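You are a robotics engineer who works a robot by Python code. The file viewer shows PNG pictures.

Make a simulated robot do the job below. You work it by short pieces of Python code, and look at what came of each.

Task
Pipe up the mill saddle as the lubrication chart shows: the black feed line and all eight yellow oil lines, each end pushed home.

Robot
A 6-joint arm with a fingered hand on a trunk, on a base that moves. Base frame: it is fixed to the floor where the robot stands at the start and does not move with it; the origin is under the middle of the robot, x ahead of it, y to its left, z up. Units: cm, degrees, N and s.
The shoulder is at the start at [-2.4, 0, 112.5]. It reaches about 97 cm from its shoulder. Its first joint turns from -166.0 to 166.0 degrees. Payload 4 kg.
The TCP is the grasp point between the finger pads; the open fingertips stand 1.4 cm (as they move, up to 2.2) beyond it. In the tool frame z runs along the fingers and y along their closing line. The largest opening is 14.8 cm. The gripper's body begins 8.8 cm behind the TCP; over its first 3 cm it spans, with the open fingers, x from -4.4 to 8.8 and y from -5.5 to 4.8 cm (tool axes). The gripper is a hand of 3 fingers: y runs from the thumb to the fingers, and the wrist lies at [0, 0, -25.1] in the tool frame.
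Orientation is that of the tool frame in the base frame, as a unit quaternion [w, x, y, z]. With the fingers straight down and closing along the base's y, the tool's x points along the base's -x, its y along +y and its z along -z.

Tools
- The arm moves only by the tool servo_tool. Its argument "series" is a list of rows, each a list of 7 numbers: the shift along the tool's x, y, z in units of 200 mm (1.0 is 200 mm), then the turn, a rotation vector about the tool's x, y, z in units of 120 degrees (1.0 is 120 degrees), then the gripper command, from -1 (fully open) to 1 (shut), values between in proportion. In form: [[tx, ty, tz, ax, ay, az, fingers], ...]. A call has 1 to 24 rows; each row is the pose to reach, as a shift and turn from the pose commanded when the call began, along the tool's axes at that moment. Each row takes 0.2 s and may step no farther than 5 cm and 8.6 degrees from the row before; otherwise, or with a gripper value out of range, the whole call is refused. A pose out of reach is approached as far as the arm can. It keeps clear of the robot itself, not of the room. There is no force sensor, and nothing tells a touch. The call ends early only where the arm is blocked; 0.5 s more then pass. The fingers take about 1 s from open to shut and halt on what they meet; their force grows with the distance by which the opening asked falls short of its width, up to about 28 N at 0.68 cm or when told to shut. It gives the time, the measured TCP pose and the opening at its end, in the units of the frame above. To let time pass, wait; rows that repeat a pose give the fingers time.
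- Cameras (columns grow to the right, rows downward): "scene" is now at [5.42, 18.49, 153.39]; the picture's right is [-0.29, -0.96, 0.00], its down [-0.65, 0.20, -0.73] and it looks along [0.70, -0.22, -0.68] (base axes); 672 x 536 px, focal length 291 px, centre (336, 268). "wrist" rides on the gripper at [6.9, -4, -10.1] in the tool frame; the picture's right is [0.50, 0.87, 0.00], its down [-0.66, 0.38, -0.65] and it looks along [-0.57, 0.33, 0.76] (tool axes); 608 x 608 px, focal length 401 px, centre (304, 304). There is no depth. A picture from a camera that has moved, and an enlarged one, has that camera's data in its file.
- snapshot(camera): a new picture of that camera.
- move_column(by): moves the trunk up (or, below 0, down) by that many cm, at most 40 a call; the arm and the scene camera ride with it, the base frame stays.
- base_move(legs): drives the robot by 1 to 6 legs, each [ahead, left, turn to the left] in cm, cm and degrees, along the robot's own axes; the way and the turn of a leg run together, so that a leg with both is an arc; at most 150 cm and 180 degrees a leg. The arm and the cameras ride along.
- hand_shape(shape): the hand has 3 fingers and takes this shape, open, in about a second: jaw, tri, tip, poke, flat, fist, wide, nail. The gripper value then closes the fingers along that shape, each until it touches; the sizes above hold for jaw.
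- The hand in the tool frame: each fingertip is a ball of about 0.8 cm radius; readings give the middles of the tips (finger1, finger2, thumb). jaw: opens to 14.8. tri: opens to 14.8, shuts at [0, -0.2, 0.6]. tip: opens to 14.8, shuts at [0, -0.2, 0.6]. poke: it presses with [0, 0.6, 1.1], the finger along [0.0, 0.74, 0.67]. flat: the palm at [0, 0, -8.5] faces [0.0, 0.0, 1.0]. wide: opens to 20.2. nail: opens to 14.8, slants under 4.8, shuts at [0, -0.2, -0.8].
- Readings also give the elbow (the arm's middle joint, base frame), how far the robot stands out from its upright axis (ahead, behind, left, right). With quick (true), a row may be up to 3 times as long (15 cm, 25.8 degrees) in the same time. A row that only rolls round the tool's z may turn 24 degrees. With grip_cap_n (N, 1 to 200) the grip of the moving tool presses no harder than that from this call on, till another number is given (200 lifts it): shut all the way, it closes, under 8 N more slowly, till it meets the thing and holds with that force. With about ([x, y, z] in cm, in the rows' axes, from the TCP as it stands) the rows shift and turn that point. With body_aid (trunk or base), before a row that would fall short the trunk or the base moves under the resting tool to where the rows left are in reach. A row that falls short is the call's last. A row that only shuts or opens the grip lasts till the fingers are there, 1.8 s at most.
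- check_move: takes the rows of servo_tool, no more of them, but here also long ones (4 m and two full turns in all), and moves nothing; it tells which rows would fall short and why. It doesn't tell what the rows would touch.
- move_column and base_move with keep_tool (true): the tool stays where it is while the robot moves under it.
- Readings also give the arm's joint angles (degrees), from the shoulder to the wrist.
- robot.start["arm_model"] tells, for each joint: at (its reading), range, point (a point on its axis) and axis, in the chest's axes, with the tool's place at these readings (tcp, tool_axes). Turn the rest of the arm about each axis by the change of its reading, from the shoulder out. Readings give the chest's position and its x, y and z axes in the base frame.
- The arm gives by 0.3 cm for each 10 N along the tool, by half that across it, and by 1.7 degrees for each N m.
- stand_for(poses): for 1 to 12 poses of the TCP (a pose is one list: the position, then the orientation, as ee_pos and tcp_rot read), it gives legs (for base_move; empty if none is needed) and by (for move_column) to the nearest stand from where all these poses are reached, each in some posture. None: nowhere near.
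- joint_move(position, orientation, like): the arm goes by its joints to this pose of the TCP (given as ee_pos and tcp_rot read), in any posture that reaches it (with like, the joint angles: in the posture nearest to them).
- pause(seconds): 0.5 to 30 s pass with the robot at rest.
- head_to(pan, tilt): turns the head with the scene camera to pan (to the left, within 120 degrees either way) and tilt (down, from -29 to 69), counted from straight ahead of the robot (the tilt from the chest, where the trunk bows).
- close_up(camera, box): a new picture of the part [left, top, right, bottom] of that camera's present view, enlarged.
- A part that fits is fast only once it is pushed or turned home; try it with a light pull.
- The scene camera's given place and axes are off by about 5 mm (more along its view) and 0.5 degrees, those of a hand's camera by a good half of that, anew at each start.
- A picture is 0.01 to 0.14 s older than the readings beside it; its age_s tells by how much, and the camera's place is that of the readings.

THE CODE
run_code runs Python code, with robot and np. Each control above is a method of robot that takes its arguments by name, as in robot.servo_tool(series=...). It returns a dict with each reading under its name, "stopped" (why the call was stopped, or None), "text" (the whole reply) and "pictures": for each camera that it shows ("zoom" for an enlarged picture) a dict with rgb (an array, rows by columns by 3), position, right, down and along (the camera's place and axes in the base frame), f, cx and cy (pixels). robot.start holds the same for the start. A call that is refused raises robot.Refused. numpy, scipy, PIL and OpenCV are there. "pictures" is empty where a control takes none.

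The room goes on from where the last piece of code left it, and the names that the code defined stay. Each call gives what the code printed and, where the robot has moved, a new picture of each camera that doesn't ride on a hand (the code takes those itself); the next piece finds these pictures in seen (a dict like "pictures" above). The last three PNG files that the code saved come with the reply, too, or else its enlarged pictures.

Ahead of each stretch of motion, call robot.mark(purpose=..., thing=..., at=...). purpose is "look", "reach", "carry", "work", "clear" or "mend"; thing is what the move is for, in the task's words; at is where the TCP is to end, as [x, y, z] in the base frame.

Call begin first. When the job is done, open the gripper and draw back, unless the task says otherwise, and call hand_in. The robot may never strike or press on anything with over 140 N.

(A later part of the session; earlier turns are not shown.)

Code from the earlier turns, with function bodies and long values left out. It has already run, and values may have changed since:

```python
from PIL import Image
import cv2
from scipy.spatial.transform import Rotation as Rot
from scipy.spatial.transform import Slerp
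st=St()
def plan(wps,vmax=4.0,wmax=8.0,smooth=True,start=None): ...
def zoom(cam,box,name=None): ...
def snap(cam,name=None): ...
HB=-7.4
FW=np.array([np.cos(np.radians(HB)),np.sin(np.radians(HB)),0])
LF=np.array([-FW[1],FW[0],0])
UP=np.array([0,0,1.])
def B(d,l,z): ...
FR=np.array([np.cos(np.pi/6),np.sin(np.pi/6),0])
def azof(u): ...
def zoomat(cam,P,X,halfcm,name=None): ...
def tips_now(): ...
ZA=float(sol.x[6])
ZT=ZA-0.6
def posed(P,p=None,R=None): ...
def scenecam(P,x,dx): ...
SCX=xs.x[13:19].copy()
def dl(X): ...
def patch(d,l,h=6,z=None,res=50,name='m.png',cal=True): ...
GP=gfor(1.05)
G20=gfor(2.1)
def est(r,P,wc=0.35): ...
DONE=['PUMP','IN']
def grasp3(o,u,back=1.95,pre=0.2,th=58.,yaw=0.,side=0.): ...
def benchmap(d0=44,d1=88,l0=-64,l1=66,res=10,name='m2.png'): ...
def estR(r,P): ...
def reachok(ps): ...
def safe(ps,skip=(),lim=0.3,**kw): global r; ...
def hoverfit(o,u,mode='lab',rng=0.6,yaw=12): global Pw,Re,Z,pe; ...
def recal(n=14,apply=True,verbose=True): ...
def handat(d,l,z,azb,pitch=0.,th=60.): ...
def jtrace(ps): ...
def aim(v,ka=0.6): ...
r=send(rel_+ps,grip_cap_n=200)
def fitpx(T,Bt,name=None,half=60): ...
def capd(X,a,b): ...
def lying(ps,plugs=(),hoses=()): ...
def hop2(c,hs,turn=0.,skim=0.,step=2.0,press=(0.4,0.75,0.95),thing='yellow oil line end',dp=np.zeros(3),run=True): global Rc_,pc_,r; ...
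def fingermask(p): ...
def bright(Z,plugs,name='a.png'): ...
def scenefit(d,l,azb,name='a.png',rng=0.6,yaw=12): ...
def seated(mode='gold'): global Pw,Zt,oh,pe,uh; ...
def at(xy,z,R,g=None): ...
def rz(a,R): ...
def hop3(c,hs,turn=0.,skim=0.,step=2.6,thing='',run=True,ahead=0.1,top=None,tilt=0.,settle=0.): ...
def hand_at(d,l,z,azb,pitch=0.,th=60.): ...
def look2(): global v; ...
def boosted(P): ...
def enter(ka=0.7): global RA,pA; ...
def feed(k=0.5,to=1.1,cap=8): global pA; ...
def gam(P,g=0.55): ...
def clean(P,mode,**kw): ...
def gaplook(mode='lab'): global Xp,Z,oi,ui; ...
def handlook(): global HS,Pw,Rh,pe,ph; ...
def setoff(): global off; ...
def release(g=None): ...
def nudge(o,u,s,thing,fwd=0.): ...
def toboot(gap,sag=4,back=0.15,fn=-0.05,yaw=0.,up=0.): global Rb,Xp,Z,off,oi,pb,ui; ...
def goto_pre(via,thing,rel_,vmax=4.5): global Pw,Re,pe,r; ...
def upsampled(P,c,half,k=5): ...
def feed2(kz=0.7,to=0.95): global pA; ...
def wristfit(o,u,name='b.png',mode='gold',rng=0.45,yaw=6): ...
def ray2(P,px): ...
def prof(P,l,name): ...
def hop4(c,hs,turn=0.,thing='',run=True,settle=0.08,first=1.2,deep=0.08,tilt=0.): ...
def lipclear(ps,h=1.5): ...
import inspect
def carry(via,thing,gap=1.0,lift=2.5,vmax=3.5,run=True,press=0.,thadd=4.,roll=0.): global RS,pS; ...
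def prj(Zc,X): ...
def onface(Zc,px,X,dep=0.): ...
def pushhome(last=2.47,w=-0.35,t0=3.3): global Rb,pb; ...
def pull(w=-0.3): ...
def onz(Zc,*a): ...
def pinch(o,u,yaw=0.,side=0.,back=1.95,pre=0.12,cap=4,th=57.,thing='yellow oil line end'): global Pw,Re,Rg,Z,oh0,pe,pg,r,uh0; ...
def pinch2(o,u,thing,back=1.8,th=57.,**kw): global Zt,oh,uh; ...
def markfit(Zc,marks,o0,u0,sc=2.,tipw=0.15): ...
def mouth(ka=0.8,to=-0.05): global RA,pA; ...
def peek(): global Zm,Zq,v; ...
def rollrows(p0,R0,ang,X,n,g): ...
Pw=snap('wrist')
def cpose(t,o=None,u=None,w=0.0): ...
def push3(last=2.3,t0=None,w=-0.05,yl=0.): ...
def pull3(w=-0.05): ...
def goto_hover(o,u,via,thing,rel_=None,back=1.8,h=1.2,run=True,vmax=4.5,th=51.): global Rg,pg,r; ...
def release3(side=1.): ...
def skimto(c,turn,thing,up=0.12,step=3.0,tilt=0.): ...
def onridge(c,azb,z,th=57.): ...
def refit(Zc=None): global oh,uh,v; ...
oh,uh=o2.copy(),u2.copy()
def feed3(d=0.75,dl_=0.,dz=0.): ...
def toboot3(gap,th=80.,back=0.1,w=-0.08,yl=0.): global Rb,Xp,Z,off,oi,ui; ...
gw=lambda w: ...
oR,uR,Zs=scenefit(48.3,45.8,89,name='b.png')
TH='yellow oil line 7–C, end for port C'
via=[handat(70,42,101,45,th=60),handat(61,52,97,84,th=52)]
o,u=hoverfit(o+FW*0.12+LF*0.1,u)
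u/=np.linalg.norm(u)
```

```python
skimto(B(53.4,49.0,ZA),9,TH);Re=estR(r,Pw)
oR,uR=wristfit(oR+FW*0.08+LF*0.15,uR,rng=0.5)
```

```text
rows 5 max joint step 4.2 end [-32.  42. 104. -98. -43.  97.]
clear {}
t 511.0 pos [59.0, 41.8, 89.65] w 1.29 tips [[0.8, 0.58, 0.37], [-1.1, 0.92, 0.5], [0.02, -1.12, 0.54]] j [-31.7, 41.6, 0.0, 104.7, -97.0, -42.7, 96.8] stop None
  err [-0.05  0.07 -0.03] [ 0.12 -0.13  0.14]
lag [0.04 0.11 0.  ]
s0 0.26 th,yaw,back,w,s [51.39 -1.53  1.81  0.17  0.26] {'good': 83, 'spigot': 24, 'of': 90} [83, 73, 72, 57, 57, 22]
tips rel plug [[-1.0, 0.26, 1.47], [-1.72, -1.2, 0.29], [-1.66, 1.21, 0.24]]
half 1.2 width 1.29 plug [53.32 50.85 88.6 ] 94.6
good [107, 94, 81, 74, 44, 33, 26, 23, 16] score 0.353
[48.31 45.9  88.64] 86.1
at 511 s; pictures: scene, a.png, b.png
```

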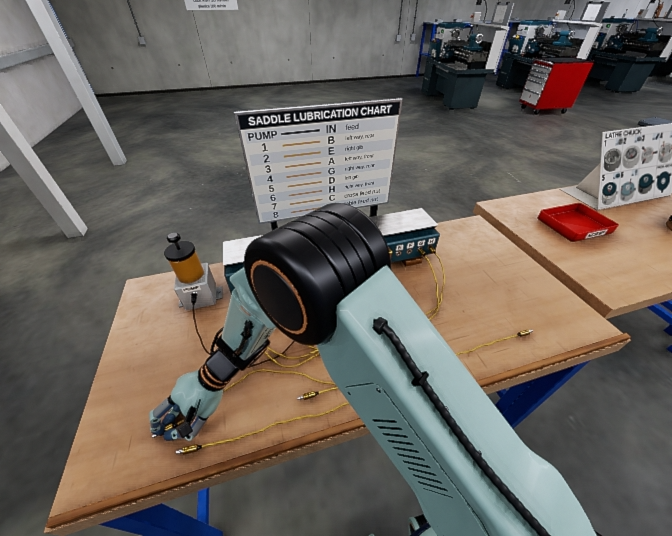

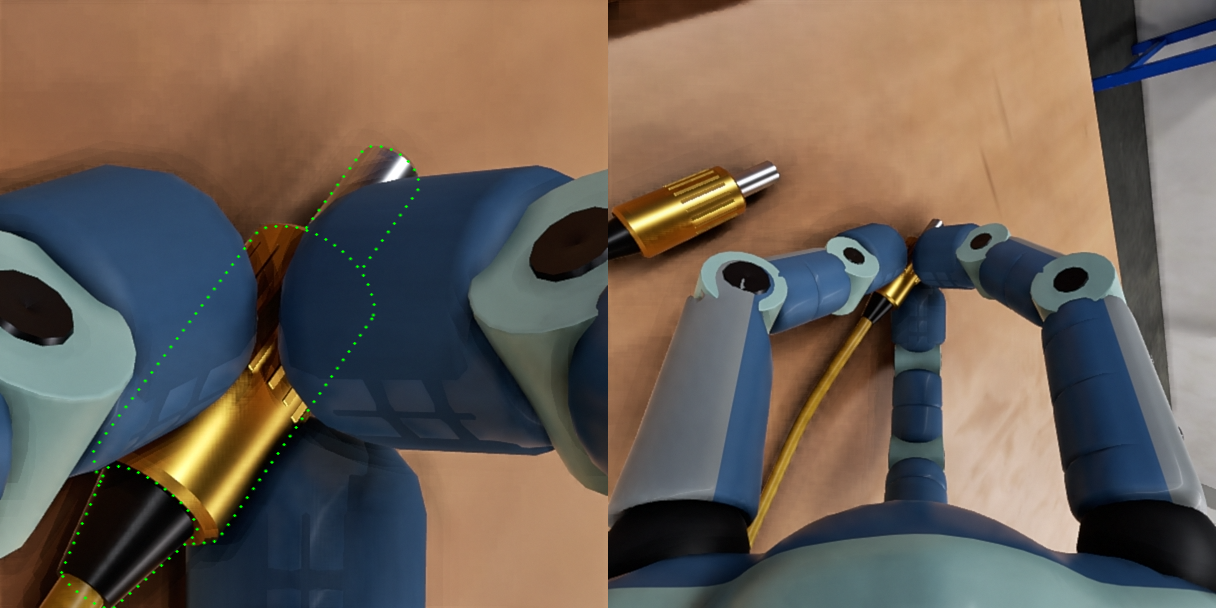

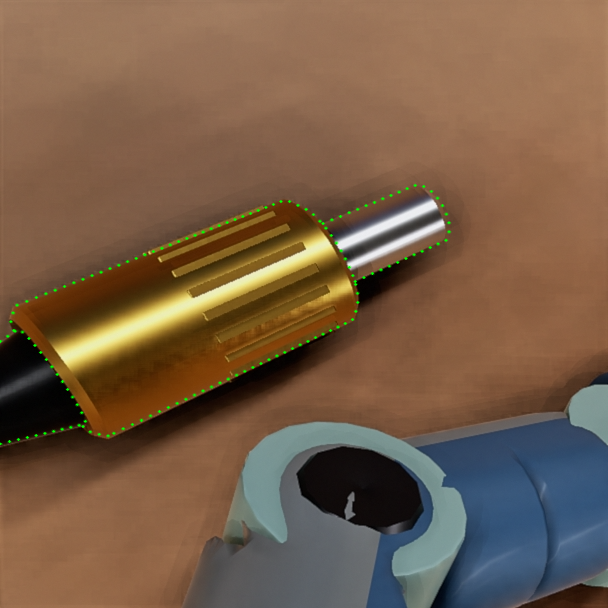

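```python
hop4(oR-uR*1.3,1.2,turn=-1,thing=TH,tilt=-6,settle=0.0,deep=0.22)
```

```text
[[0.0, 1.4], [1.04, 2.2], [4.88, 2.6], [6.9, 2.6], [6.9, 2.05], [6.9, 1.6], [6.9, 1.13]]
rows 7 max joint step 10.3 end [-28.  38. 119. -85. -49.  79.]
clear {}
t 512.9 pos [53.41, 37.81, 90.11] w 1.09 tips [[1.11, 0.61, 0.52], [-1.18, 0.6, 0.48], [0.02, -0.9, 0.37]] j [-27.8, 38.2, 0.0, 119.5, -84.9, -49.5, 78.7] stop None
  err [ 0.11 -0.    0.05] [-0.06  0.2   0.  ]
lag [ 0.12 -0.11  0.06]
s0 0.20 th,yaw,back,w,s [ 56.27 -11.53   1.92  -0.63   0.2 ] {'good': 36, 'spigot': 30, 'of': 42} [36, 33, 30, 30, 23, 17]
tips rel plug [[-0.89, 0.03, 0.79], [-2.14, -0.95, -0.49], [-1.76, 0.83, -0.53]]
width 1.09
at 513 s; pictures: scene, a.png
```

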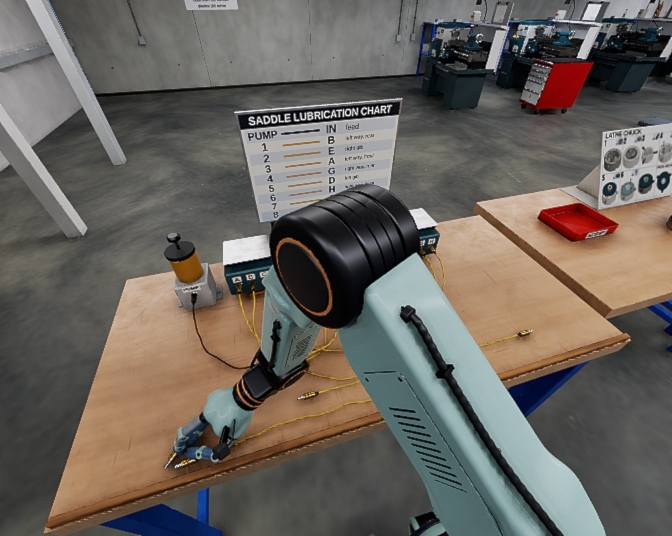

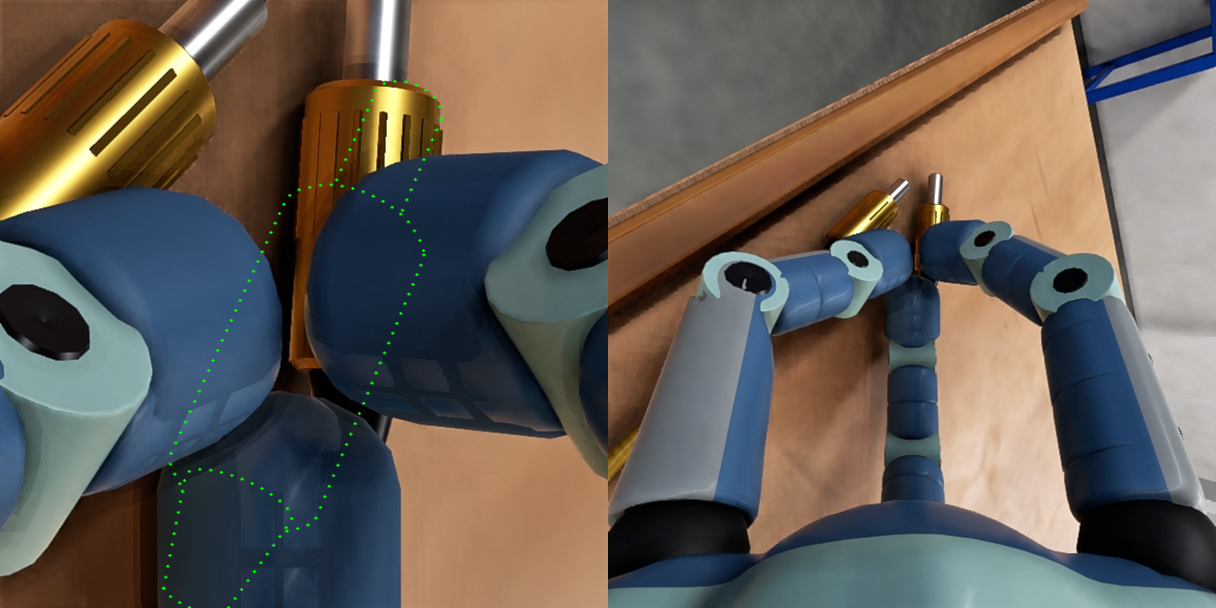

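```python
robot.mark(purpose='mend',thing=TH+' (take it again)',at=(st.p+UP*2.5).tolist())
safe([(st.p+UP*1.0,st.R,GP),(st.p+UP*2.6+FW*0.8,st.R,G20)],grip_cap_n=200)
Pw=snap('wrist','a.png');pe=est(r,Pw);Re=estR(r,Pw)
Zs=patch(50,44,h=10,res=40,name='b.png')
```

```text
rows 2 max joint step 3.7 end [-28.  35. 119. -88. -49.  84.]
clear {}
t 513.8 pos [54.23, 37.71, 92.61] w 2.24 tips [[1.65, 0.89, 0.57], [-1.65, 0.91, 0.42], [-0.04, -1.89, 0.51]] j [-27.7, 34.8, 0.0, 119.0, -88.4, -49.3, 83.9] stop None
  err [ 0.13 -0.   -0.05] [-0.16  0.17  0.17]
at 514 s; pictures: scene, a.png, b.png
```

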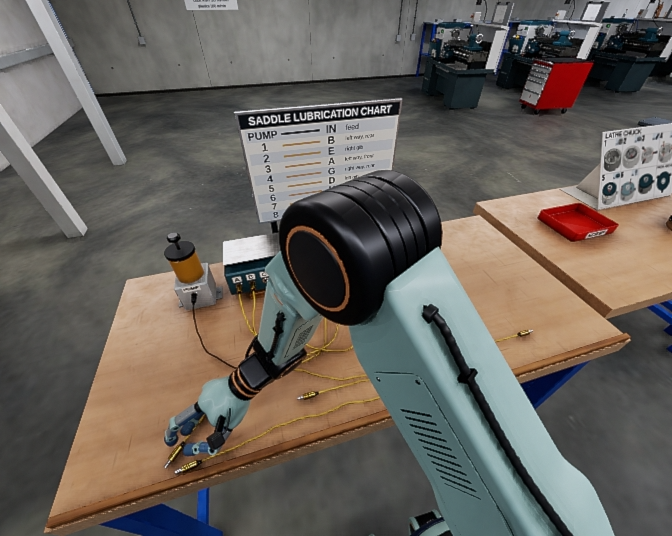

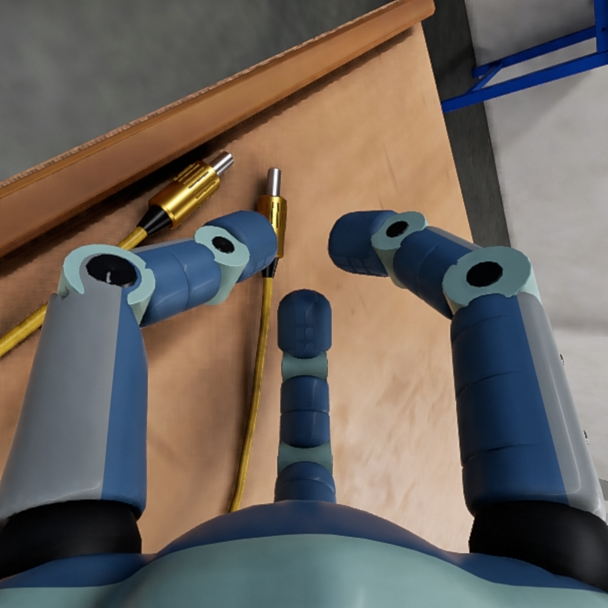

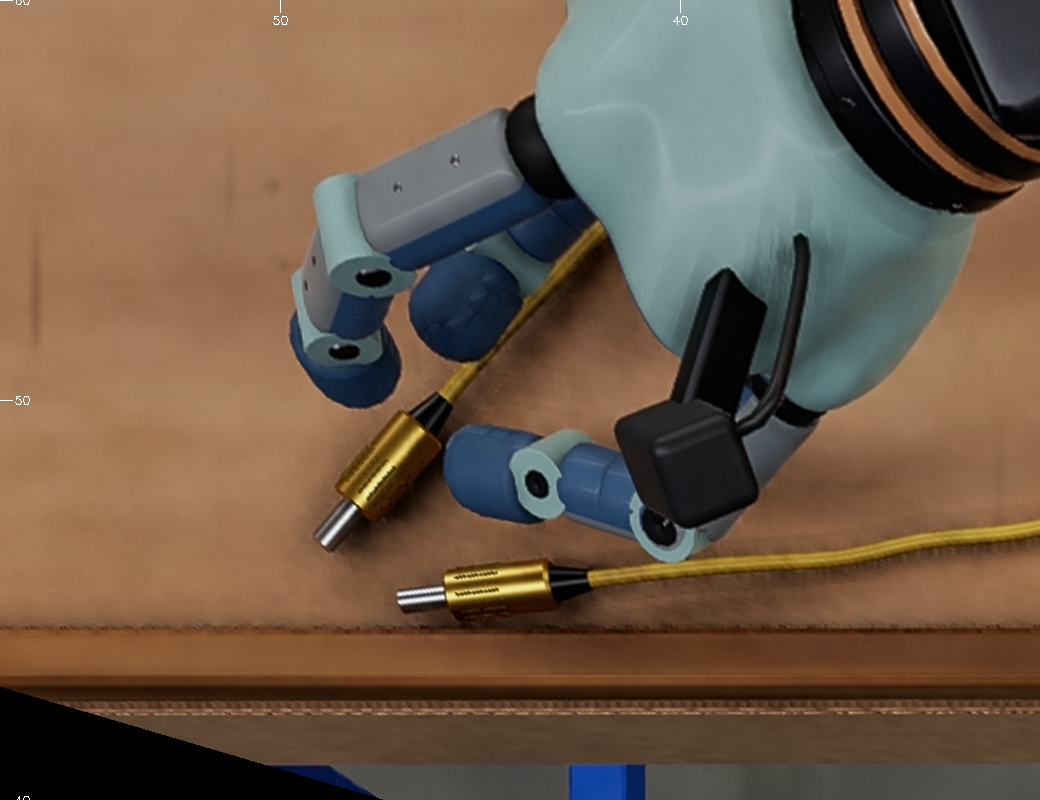

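```python
o,u,im_=fitpx((275,168),(268,277),name=None,half=70)
o1L,u1L,im2=fitpx((230,155),(143,232),name=None,half=70)
Image.fromarray(np.hstack([im_,im2])).save('b.png')
u[2]=0;u/=np.linalg.norm(u);o[2]=ZA
pg,Rg=grasp3(o,u,back=1.65,pre=0.12,th=50)
ps=plan([(pg+UP*2.2,Rg,G20),(pg+UP*1.2,Rg,G20)],vmax=3.5);print(jtrace(ps)[0].round(0).tolist())
lying(ps+[(pg,Rg,G20)],[(o1L,u1L)]);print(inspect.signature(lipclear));print(lipclear(ps+[(pg,Rg,G20)]))
```

```text
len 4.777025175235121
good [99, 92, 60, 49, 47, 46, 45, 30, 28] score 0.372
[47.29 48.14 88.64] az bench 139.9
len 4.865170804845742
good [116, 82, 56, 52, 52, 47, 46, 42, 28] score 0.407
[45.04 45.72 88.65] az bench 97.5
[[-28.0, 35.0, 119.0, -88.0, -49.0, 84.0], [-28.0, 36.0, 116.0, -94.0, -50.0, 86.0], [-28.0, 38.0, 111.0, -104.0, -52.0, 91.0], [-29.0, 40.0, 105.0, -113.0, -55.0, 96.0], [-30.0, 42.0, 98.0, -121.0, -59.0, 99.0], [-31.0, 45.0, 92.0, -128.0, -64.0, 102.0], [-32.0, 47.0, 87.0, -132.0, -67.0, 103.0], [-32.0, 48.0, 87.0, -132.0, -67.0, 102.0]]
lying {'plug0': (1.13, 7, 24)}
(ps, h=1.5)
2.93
at 514 s; pictures: b.png
```

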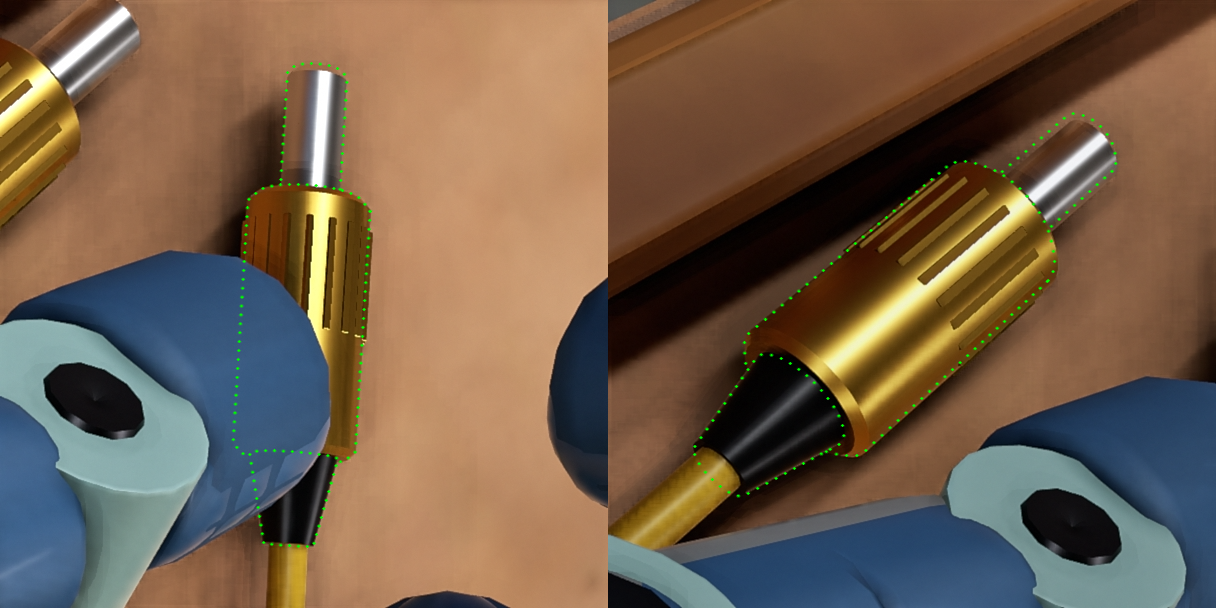

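```python
robot.mark(purpose='mend',thing=TH+' (take it again)',at=pg.tolist());safe(ps,grip_cap_n=200)
o,u=hoverfit(o,u);u[2]=0;u/=np.linalg.norm(u);o[2]=ZA
Image.open('a.png').save('b.png')
pinch2(o,u,TH,back=1.65,pre=0.13,th=50)
```

```text
rows 7 max joint step 10.1 end [ -32.   48.   87. -132.  -67.  102.]
clear {}
t 515.6 pos [54.26, 40.43, 90.65] w 2.17 tips [[1.65, 0.89, 0.57], [-1.65, 0.91, 0.42], [-0.04, -1.82, 0.58]] j [-32.4, 47.6, 0.0, 87.4, -131.9, -66.5, 102.0] stop None
  err [ 0.08 -0.04 -0.18] [-0.04 -0.09  0.1 ]
est-cmd [-0.02 -0.05 -0.06]
good [90, 71, 68, 60, 56, 43, 38, 35, 35] score 0.404
[47.28 48.16 88.64] 131.8 moved [[ 0.01 -0.01 -0.  ]]
free z [47.29 48.23 88.53] pitch -0.6 103
rows 5 max joint step 1.0 end [ -32.   49.   87. -131.  -65.  101.]
clear {}
t 517.2 pos [54.18, 40.31, 89.67] w 1.45 tips [[0.85, 0.38, 0.29], [-1.15, 0.95, 0.5], [-0.03, -1.23, 0.48]] j [-32.2, 48.5, 0.0, 87.7, -130.9, -65.3, 101.3] stop None
  err [-0.01 -0.26  0.01] [-0.17  0.22  0.19]
lag [-0.03 -0.17  0.08] tips [[-0.97, 0.12, 1.53], [-1.73, -1.34, 0.23], [-1.81, 1.14, 0.23]] half 1.24 R1 0.8 swivel 0.13
s0 0.21 th,yaw,back,w,s [51.34 -0.86  1.79  0.2   0.2 ] {'good': 81, 'spigot': 28, 'of': 91} [81, 77, 71, 60, 59, 45]
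tips rel plug [[-1.02, 0.23, 1.53], [-1.78, -1.24, 0.23], [-1.82, 1.23, 0.2]]
width 1.45
at 517 s; pictures: scene, b.png, a.png
```

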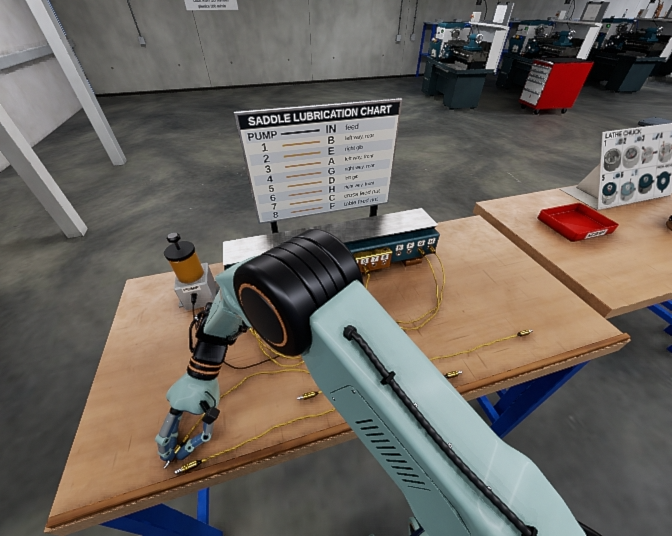

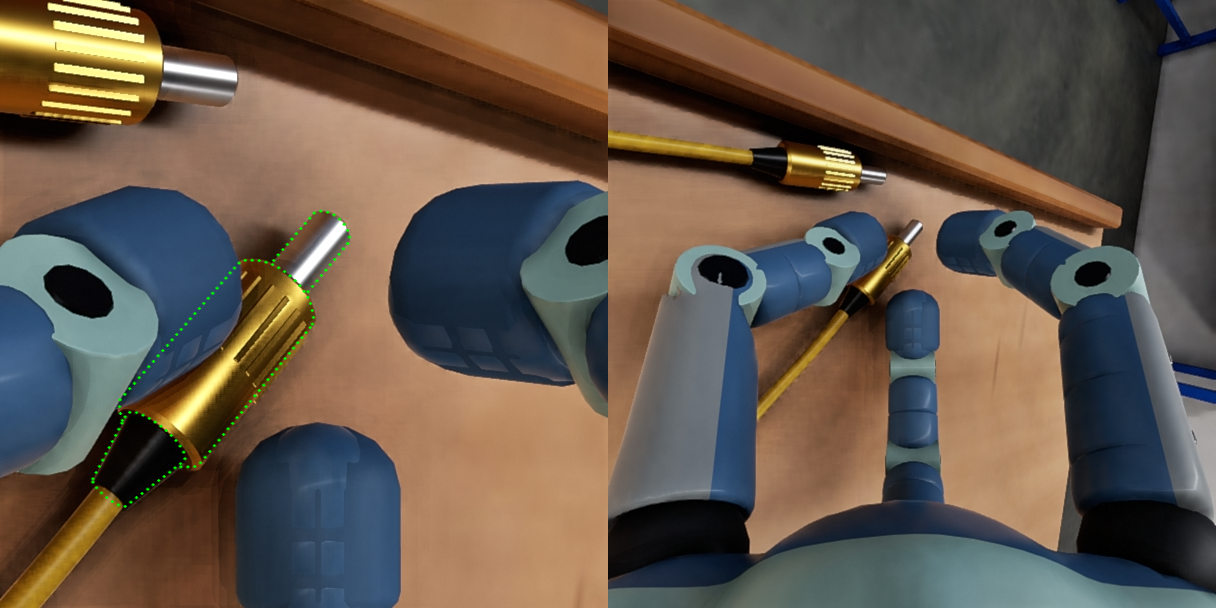

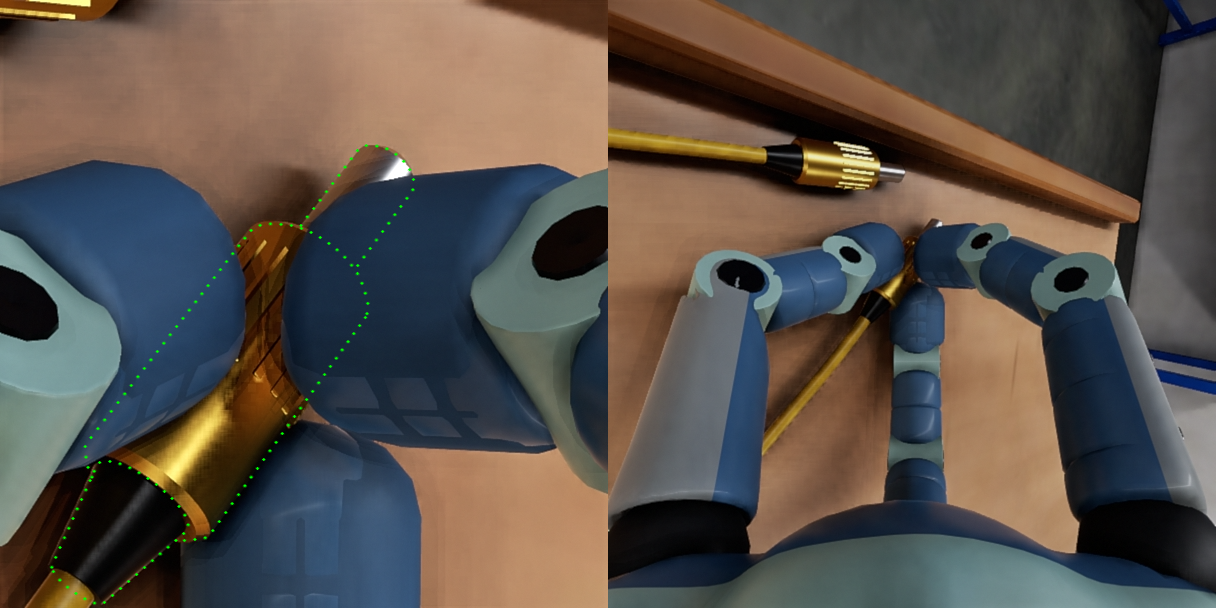

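```python
skimto(B(48.7,52.8,ZA),-36,TH);Re=estR(r,Pw);print(azof(Re.apply(uh))-HB)
Pq=posed(Pw,pe,Re);im=np.asarray(Pw['rgb']).astype(np.uint8).copy()
for d,z,col in((43.7,0,(0,255,0)),(43.7,1.2,(0,255,255)),(43.4,1.5,(255,0,0)),(42.75,1.5,(255,0,0)),(42.45,1.2,(0,255,255))):
    for x,y in prj(Pq,np.array([B(d,l,ZT+z) for l in np.arange(46,66,0.5)])): cv2.circle(im,(int(round(x)),int(round(y))),1,col,-1)
Image.fromarray(im).resize((1216,1216)).save('b.png')
```

```text
rows 7 max joint step 8.6 end [-38.  41. 107. -90. -39.  94.]
clear {}
t 519.1 pos [55.0, 45.96, 89.67] w 1.33 tips [[0.83, 0.41, 0.39], [-1.15, 0.95, 0.5], [0.01, -1.19, 0.38]] j [-38.2, 40.8, 0.0, 107.5, -90.8, -39.2, 94.7] stop None
  err [ 0.11 -0.19 -0.02] [-0.38 -0.03 -0.05]
lag [ 0.08 -0.18  0.04]
s0 0.21 th,yaw,back,w,s [50.95 -1.77  1.82  0.21  0.2 ] {'good': 82, 'spigot': 26, 'of': 93} [82, 75, 71, 62, 56, 16]
tips rel plug [[-0.9, 0.22, 1.4], [-1.77, -1.21, 0.23], [-1.86, 1.22, 0.26]]
half 1.22 width 1.33 plug [47.38 53.92 88.61] 140.8
104.69614206081967
at 519 s; pictures: scene, a.png, b.png
```

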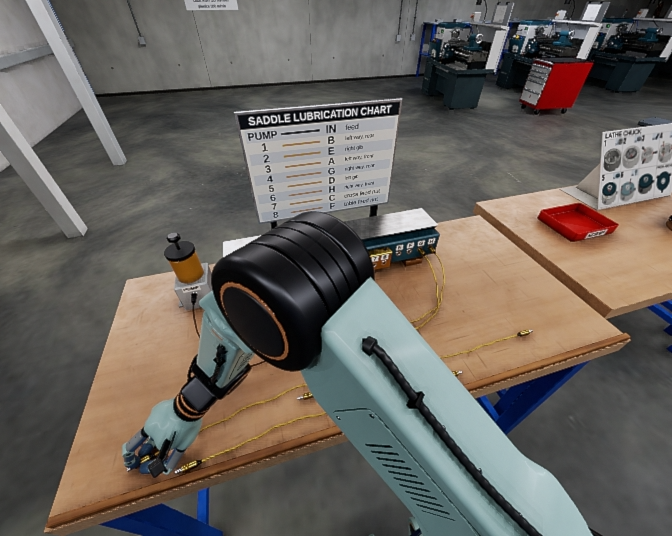

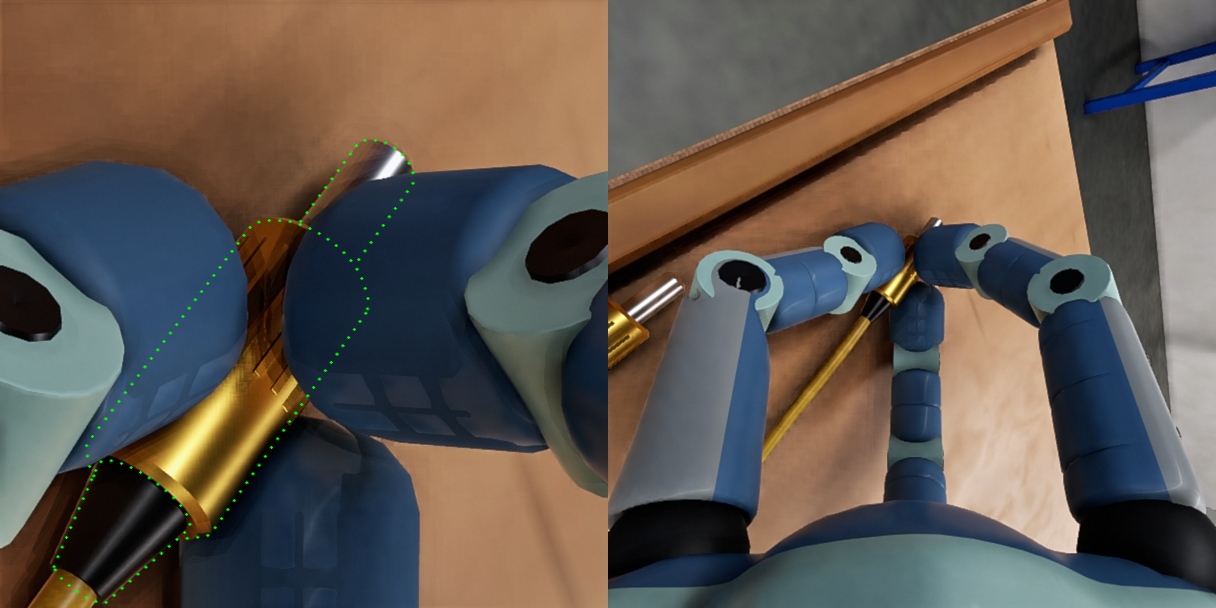

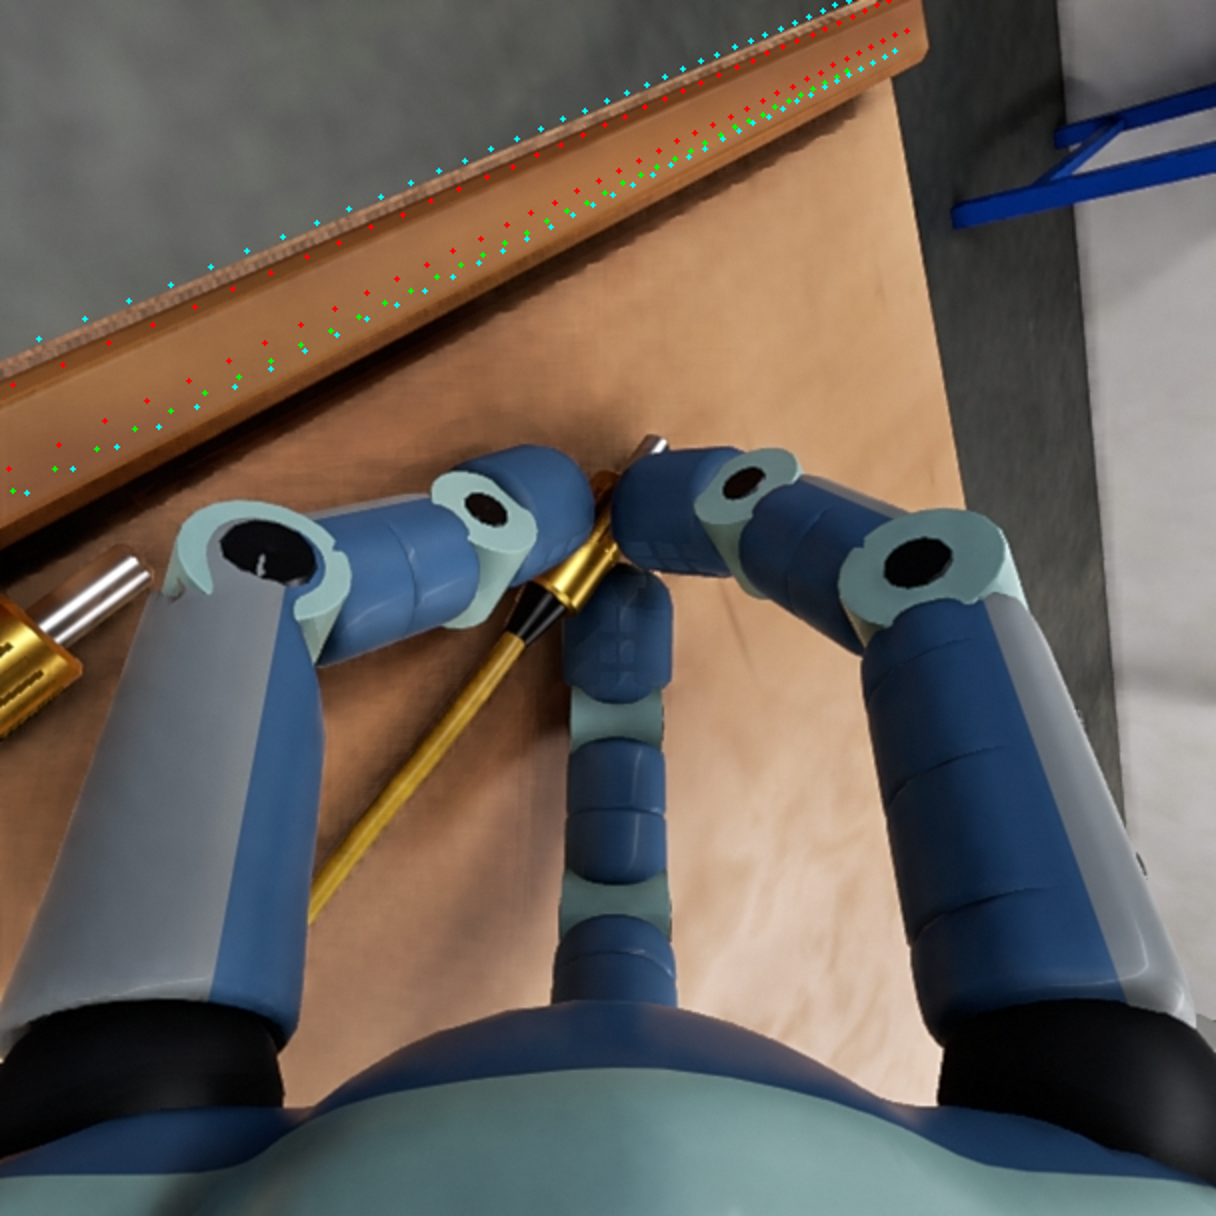

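```python
Za=posed(zoom('wrist',[385,0,485,100],None),pe,Re);Zb=posed(zoom('wrist',[0,150,130,280],None),pe,Re)
Ps=snap('scene');Zc=scenecam(zoomat('scene',Ps,B(43.3,65,ZT+0.5),5,None),SCX,0)
g_=lambda Q:np.clip((np.asarray(Q['rgb'])/255.)**0.7*255,0,255).astype(np.uint8)
Image.fromarray(np.hstack([g_(Za),g_(Zb)])).save('a.png');Image.fromarray(g_(Zc)).save('b.png')
print(dl(Za['position']),dl(Zc['position']))
```

```text
[42.92 45.73 99.72] [ 23.22  22.14 152.95]
at 519 s; pictures: a.png, b.png
```

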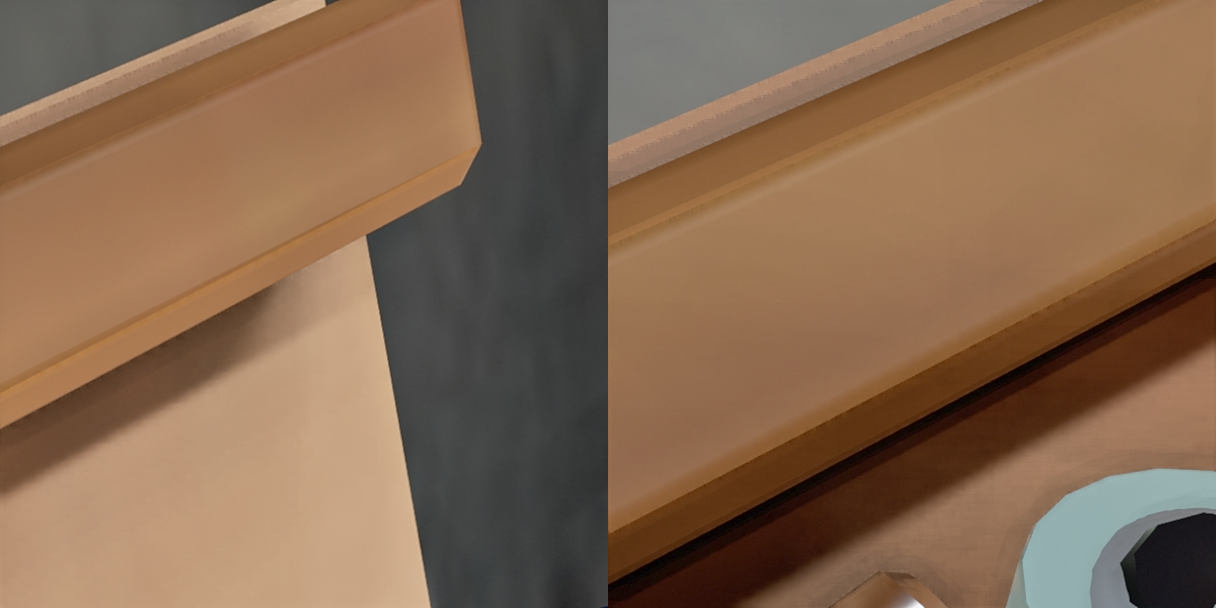

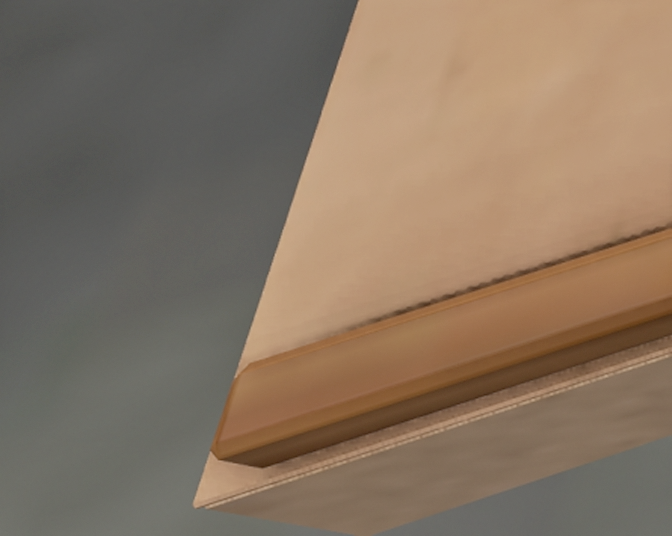

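```python
def onl(Zc,px,l):
    ray=np.array(Zc['along'])+np.array(Zc['right'])*(px[0]-Zc['cx'])/Zc['f']+np.array(Zc['down'])*(px[1]-Zc['cy'])/Zc['f'];p=np.array(Zc['position'])
    t=(l-dl(p)[1])/(ray@LF);return dl(p+ray*t)-[0,0,ZT]
e=[dl(onz(Za,p,ZT)) for p in[(367,237),(430,606),(325,5)]];print('wrist edge',np.round(e,2).tolist());le=e[0][1]
for p in[(481,146),(461,184),(460,2)]: print(p,onl(Za,p,le).round(2))
e=[dl(onz(Zc,p,ZT)) for p in[(357,0),(240,365),(193,505),(265,466)]];print('scene edge',np.round(e,2).tolist());le2=e[1][1]
for p in[(214,452),(218,458),(238,375),(252,361),(265,466)]: print(p,onl(Zc,p,e[3][1]).round(2))
for z in(1.0,1.5,2.0):
    print(z,[dl(onz(Zb,p,ZT+z))[:2].round(2).tolist() for p in[(300,67),(300,125),(300,385),(300,437)]])
```

```text
wrist edge [[44.29, 67.35, 88.04], [47.14, 67.31, 88.04], [42.68, 67.33, 88.04]]
(481, 146) [43.99 67.35  1.02]
(461, 184) [44.18 67.35  0.82]
(460, 2) [43.04 67.35  1.03]
scene edge [[50.39, 67.28, 88.04], [44.42, 67.22, 88.04], [42.39, 67.23, 88.04], [42.63, 66.19, 88.04]]
(214, 452) [42.69 66.19  1.42]
(218, 458) [42.62 66.19  1.27]
(238, 375) [43.8  66.19  1.45]
(252, 361) [44.03 66.19  1.21]
(265, 466) [42.63 66.19  0.  ]
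1.0 [[42.7, 48.38], [42.92, 48.23], [43.95, 47.53], [44.16, 47.39]]
1.5 [[42.71, 48.26], [42.92, 48.11], [43.9, 47.44], [44.1, 47.31]]
2.0 [[42.72, 48.14], [42.92, 48.0], [43.85, 47.36], [44.04, 47.23]]
at 519 s; pictures: none, as the robot has not moved
```

```python
LIPD=43.4
hop4(B(LIPD,52.8,ZA),1.5,turn=-7,thing=TH,tilt=-6,settle=0.0,deep=0.15);print(((pe+st.R.apply(tips_now()))[:,2]-ZT).round(2),[dl(x)[0].round(2) for x in pe+st.R.apply(tips_now())])
```

```text
[[0.0, 1.41], [0.8, 2.21], [3.78, 2.9], [5.35, 2.9], [5.35, 2.35], [5.35, 1.9], [5.35, 1.5]]
rows 7 max joint step 15.3 end [-42.  38. 121. -63. -44.  74.]
clear {}
t 521.0 pos [49.7, 46.75, 90.65] w 1.08 tips [[1.06, 0.73, 0.68], [-0.59, 0.9, 0.36], [0.03, -1.59, 0.69]] j [-42.2, 38.3, 0.0, 121.2, -62.2, -44.0, 72.7] stop None
  err [ 0.1  -0.06  0.22] [ 0.37 -0.37 -0.18]
lag [ 0.1  -0.11  0.23]
s0 -0.11 th,yaw,back,w,s [65.38  4.69  1.58  0.07 -0.11] {'good': 40, 'spigot': 6, 'of': 54} [40, 36, 35, 33, 31, 30]
tips rel plug [[-0.66, -0.17, 1.78], [-1.37, -1.22, 0.6], [-1.5, 1.21, -0.12]]
width 1.08
[3.29 2.29 1.49] [np.float64(43.22), np.float64(44.34), np.float64(41.96)]
at 521 s; pictures: scene, a.png
```

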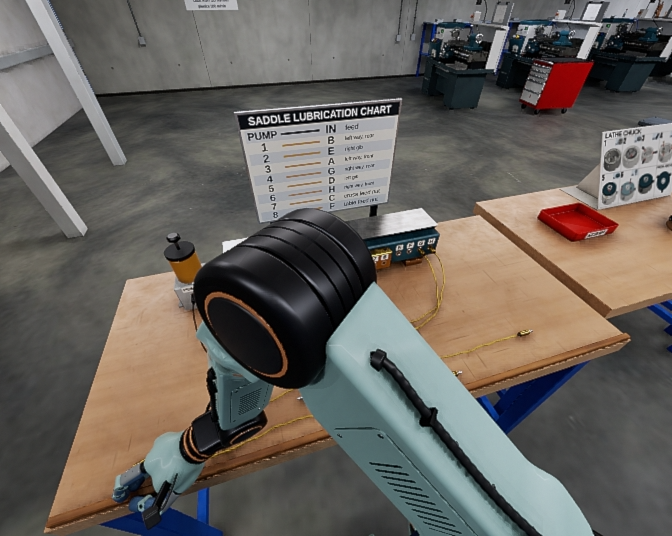

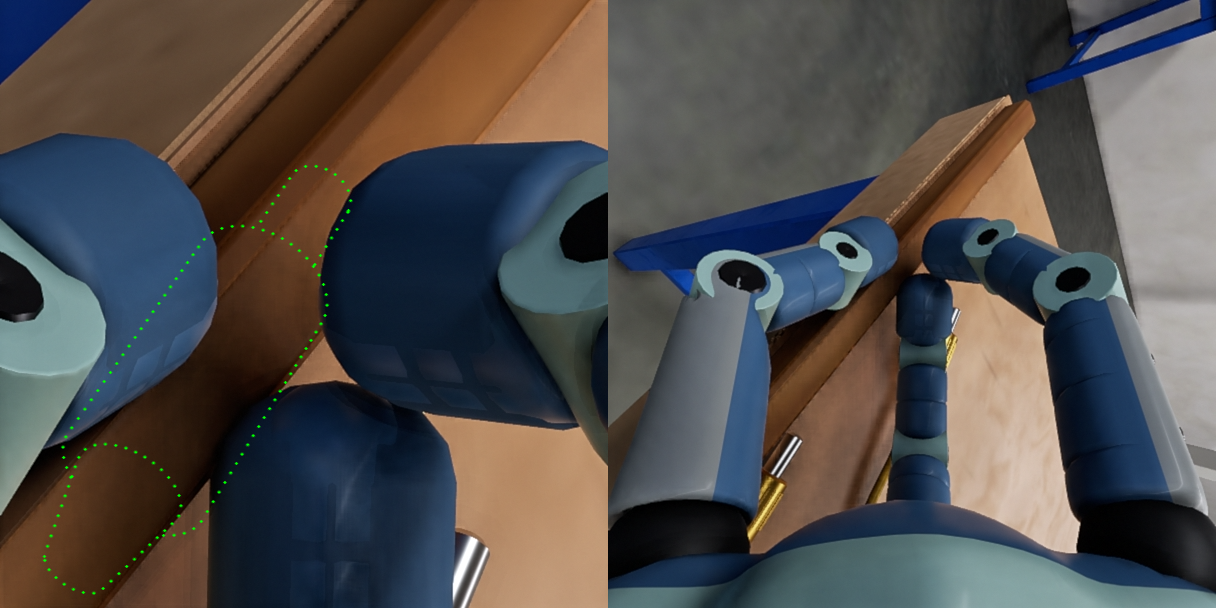

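```python
o=B(48.3,54.4,ZA);u=rz(104.7,Rot.identity()).apply(FW)
pg,Rg=grasp3(o,u,back=1.65,pre=0.12,th=50);p0=st.p.copy();S=Slerp([0,1],Rot.concatenate([st.R,Rg]))
ps=[(p0+UP*1.3,st.R,G20),(p0*0.45+pg*0.55+UP*2.2,S(0.55),G20),(pg+UP*2.1,Rg,G20),(pg+UP*1.3,Rg,G20)];print(lipclear(ps[1:]))
robot.mark(purpose='mend',thing=TH+' (take it again)',at=pg.tolist());safe(ps,grip_cap_n=200)
o,u=hoverfit(o,u,rng=1.0,yaw=20);u[2]=0;u/=np.linalg.norm(u);o[2]=ZA
```

```text
1.07
rows 4 max joint step 18.0 end [-38.  40. 106. -95. -41.  98.]
clear {}
t 522.2 pos [55.33, 46.08, 90.79] w 2.32 tips [[1.55, 0.85, 0.61], [-1.6, 0.9, 0.54], [0.04, -1.91, 0.57]] j [-37.8, 40.0, 0.0, 106.4, -95.0, -40.4, 97.9] stop None
  err [ 0.22 -0.05 -0.14] [-0.17  0.   -0.19]
est-cmd [ 0.08 -0.12 -0.06]
good [84, 76, 74, 49, 45, 39, 31, 30, 29] score 0.327
[47.94 54.52 88.64] 97.9 moved [[ 0.21  0.31 -0.  ]]
free z [47.89 54.38 88.8 ] pitch -2.4 95
at 522 s; pictures: scene, a.png
```

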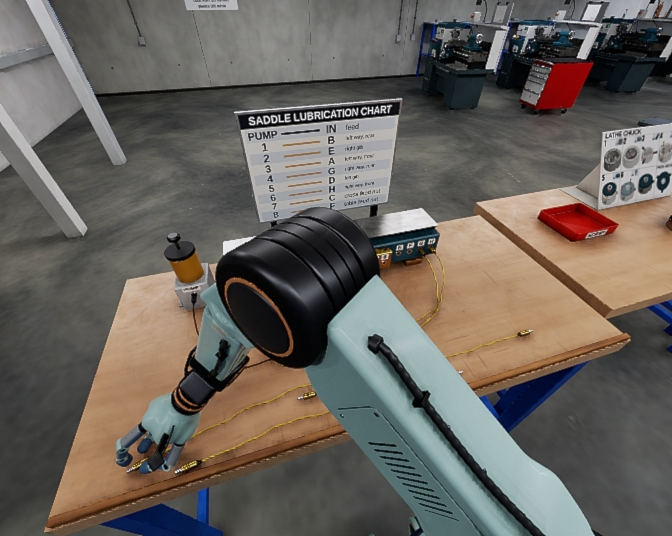

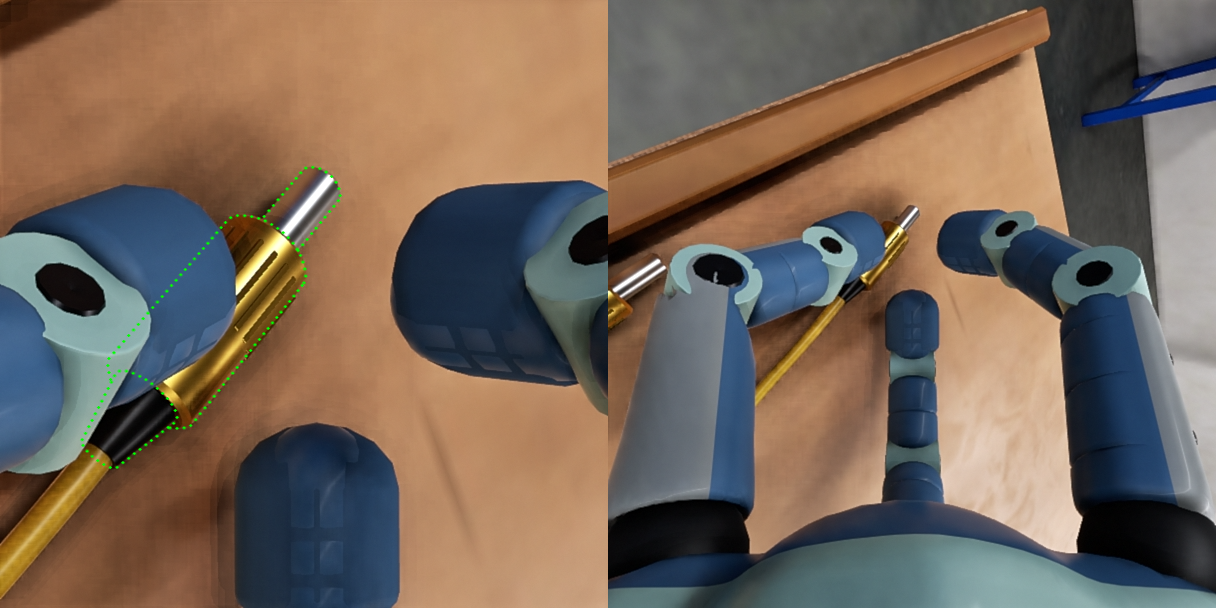

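```python
pinch2(o,u,TH,back=1.7,pre=0.2,th=51)
```

```text
rows 5 max joint step 4.5 end [-38.  42. 107. -90. -41.  93.]
clear {}
t 523.9 pos [54.67, 45.98, 89.67] w 1.83 tips [[1.0, 0.62, 0.31], [-1.21, 0.76, 0.42], [0.02, -1.34, 0.36]] j [-37.7, 41.3, 0.0, 107.6, -90.6, -41.1, 93.3] stop None
  err [ 0.05 -0.2   0.08] [-0.18  0.15  0.3 ]
lag [-0.04 -0.25  0.16] tips [[-0.91, 0.03, 1.72], [-1.96, -1.26, 0.22], [-2.0, 1.16, 0.22]] half 1.21 R1 1.05 swivel 0.01
s0 0.16 th,yaw,back,w,s [51.39 -0.16  1.99  0.37  0.18] {'good': 88, 'spigot': 26, 'of': 101} [88, 83, 82, 79, 69, 56]
tips rel plug [[-1.02, 0.1, 1.86], [-2.06, -1.2, 0.35], [-2.09, 1.22, 0.35]]
width 1.83
at 524 s; pictures: scene, a.png
```

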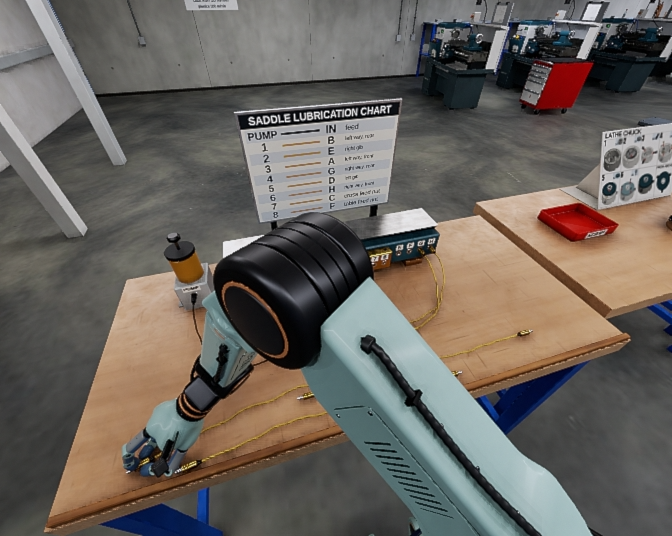

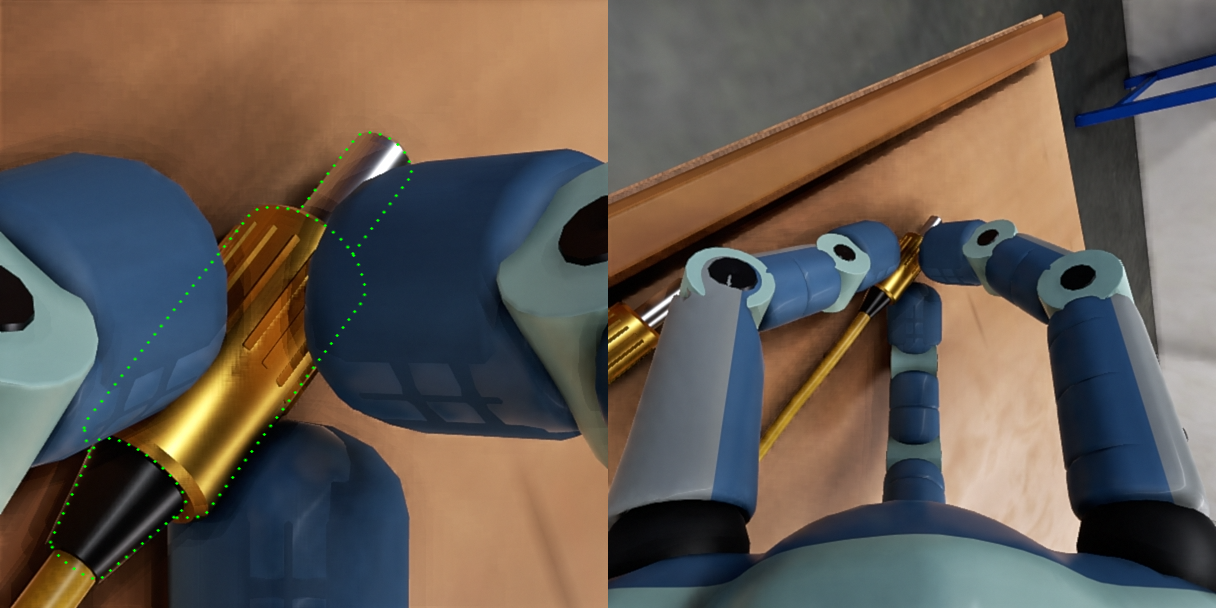

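```python
safe([(st.p+UP*0.1,st.R,GP),(st.p+UP*0.1,st.R,GP)],grip_cap_n=4);seated();t=tips_now();print('half',round(np.linalg.norm(t[1]-t[2])/2,2),'R1',round(t[0]@FR,2),'swivel',round(t[1]@[0.5,0.866,0],2),r['width'])
```

```text
rows 2 max joint step 0.4 end [-38.  41. 107. -90. -41.  93.]
clear {}
t 524.5 pos [54.66, 45.98, 89.67] w 1.76 tips [[0.96, 0.53, 0.29], [-1.21, 0.76, 0.42], [0.02, -1.34, 0.36]] j [-37.7, 41.3, 0.0, 107.6, -90.5, -41.1, 93.2] stop None
  err [ 0.04 -0.2  -0.02] [-0.18  0.15  0.3 ]
lag [-0.03 -0.24  0.06]
s0 0.16 th,yaw,back,w,s [51.82 -0.5   1.96  0.28  0.15] {'good': 83, 'spigot': 27, 'of': 96} [83, 83, 71, 70, 69, 44]
tips rel plug [[-1.09, 0.19, 1.67], [-2.04, -1.22, 0.27], [-2.05, 1.2, 0.25]]
half 1.21 R1 0.92 swivel 0.01 1.76
at 525 s; pictures: scene, a.png
```

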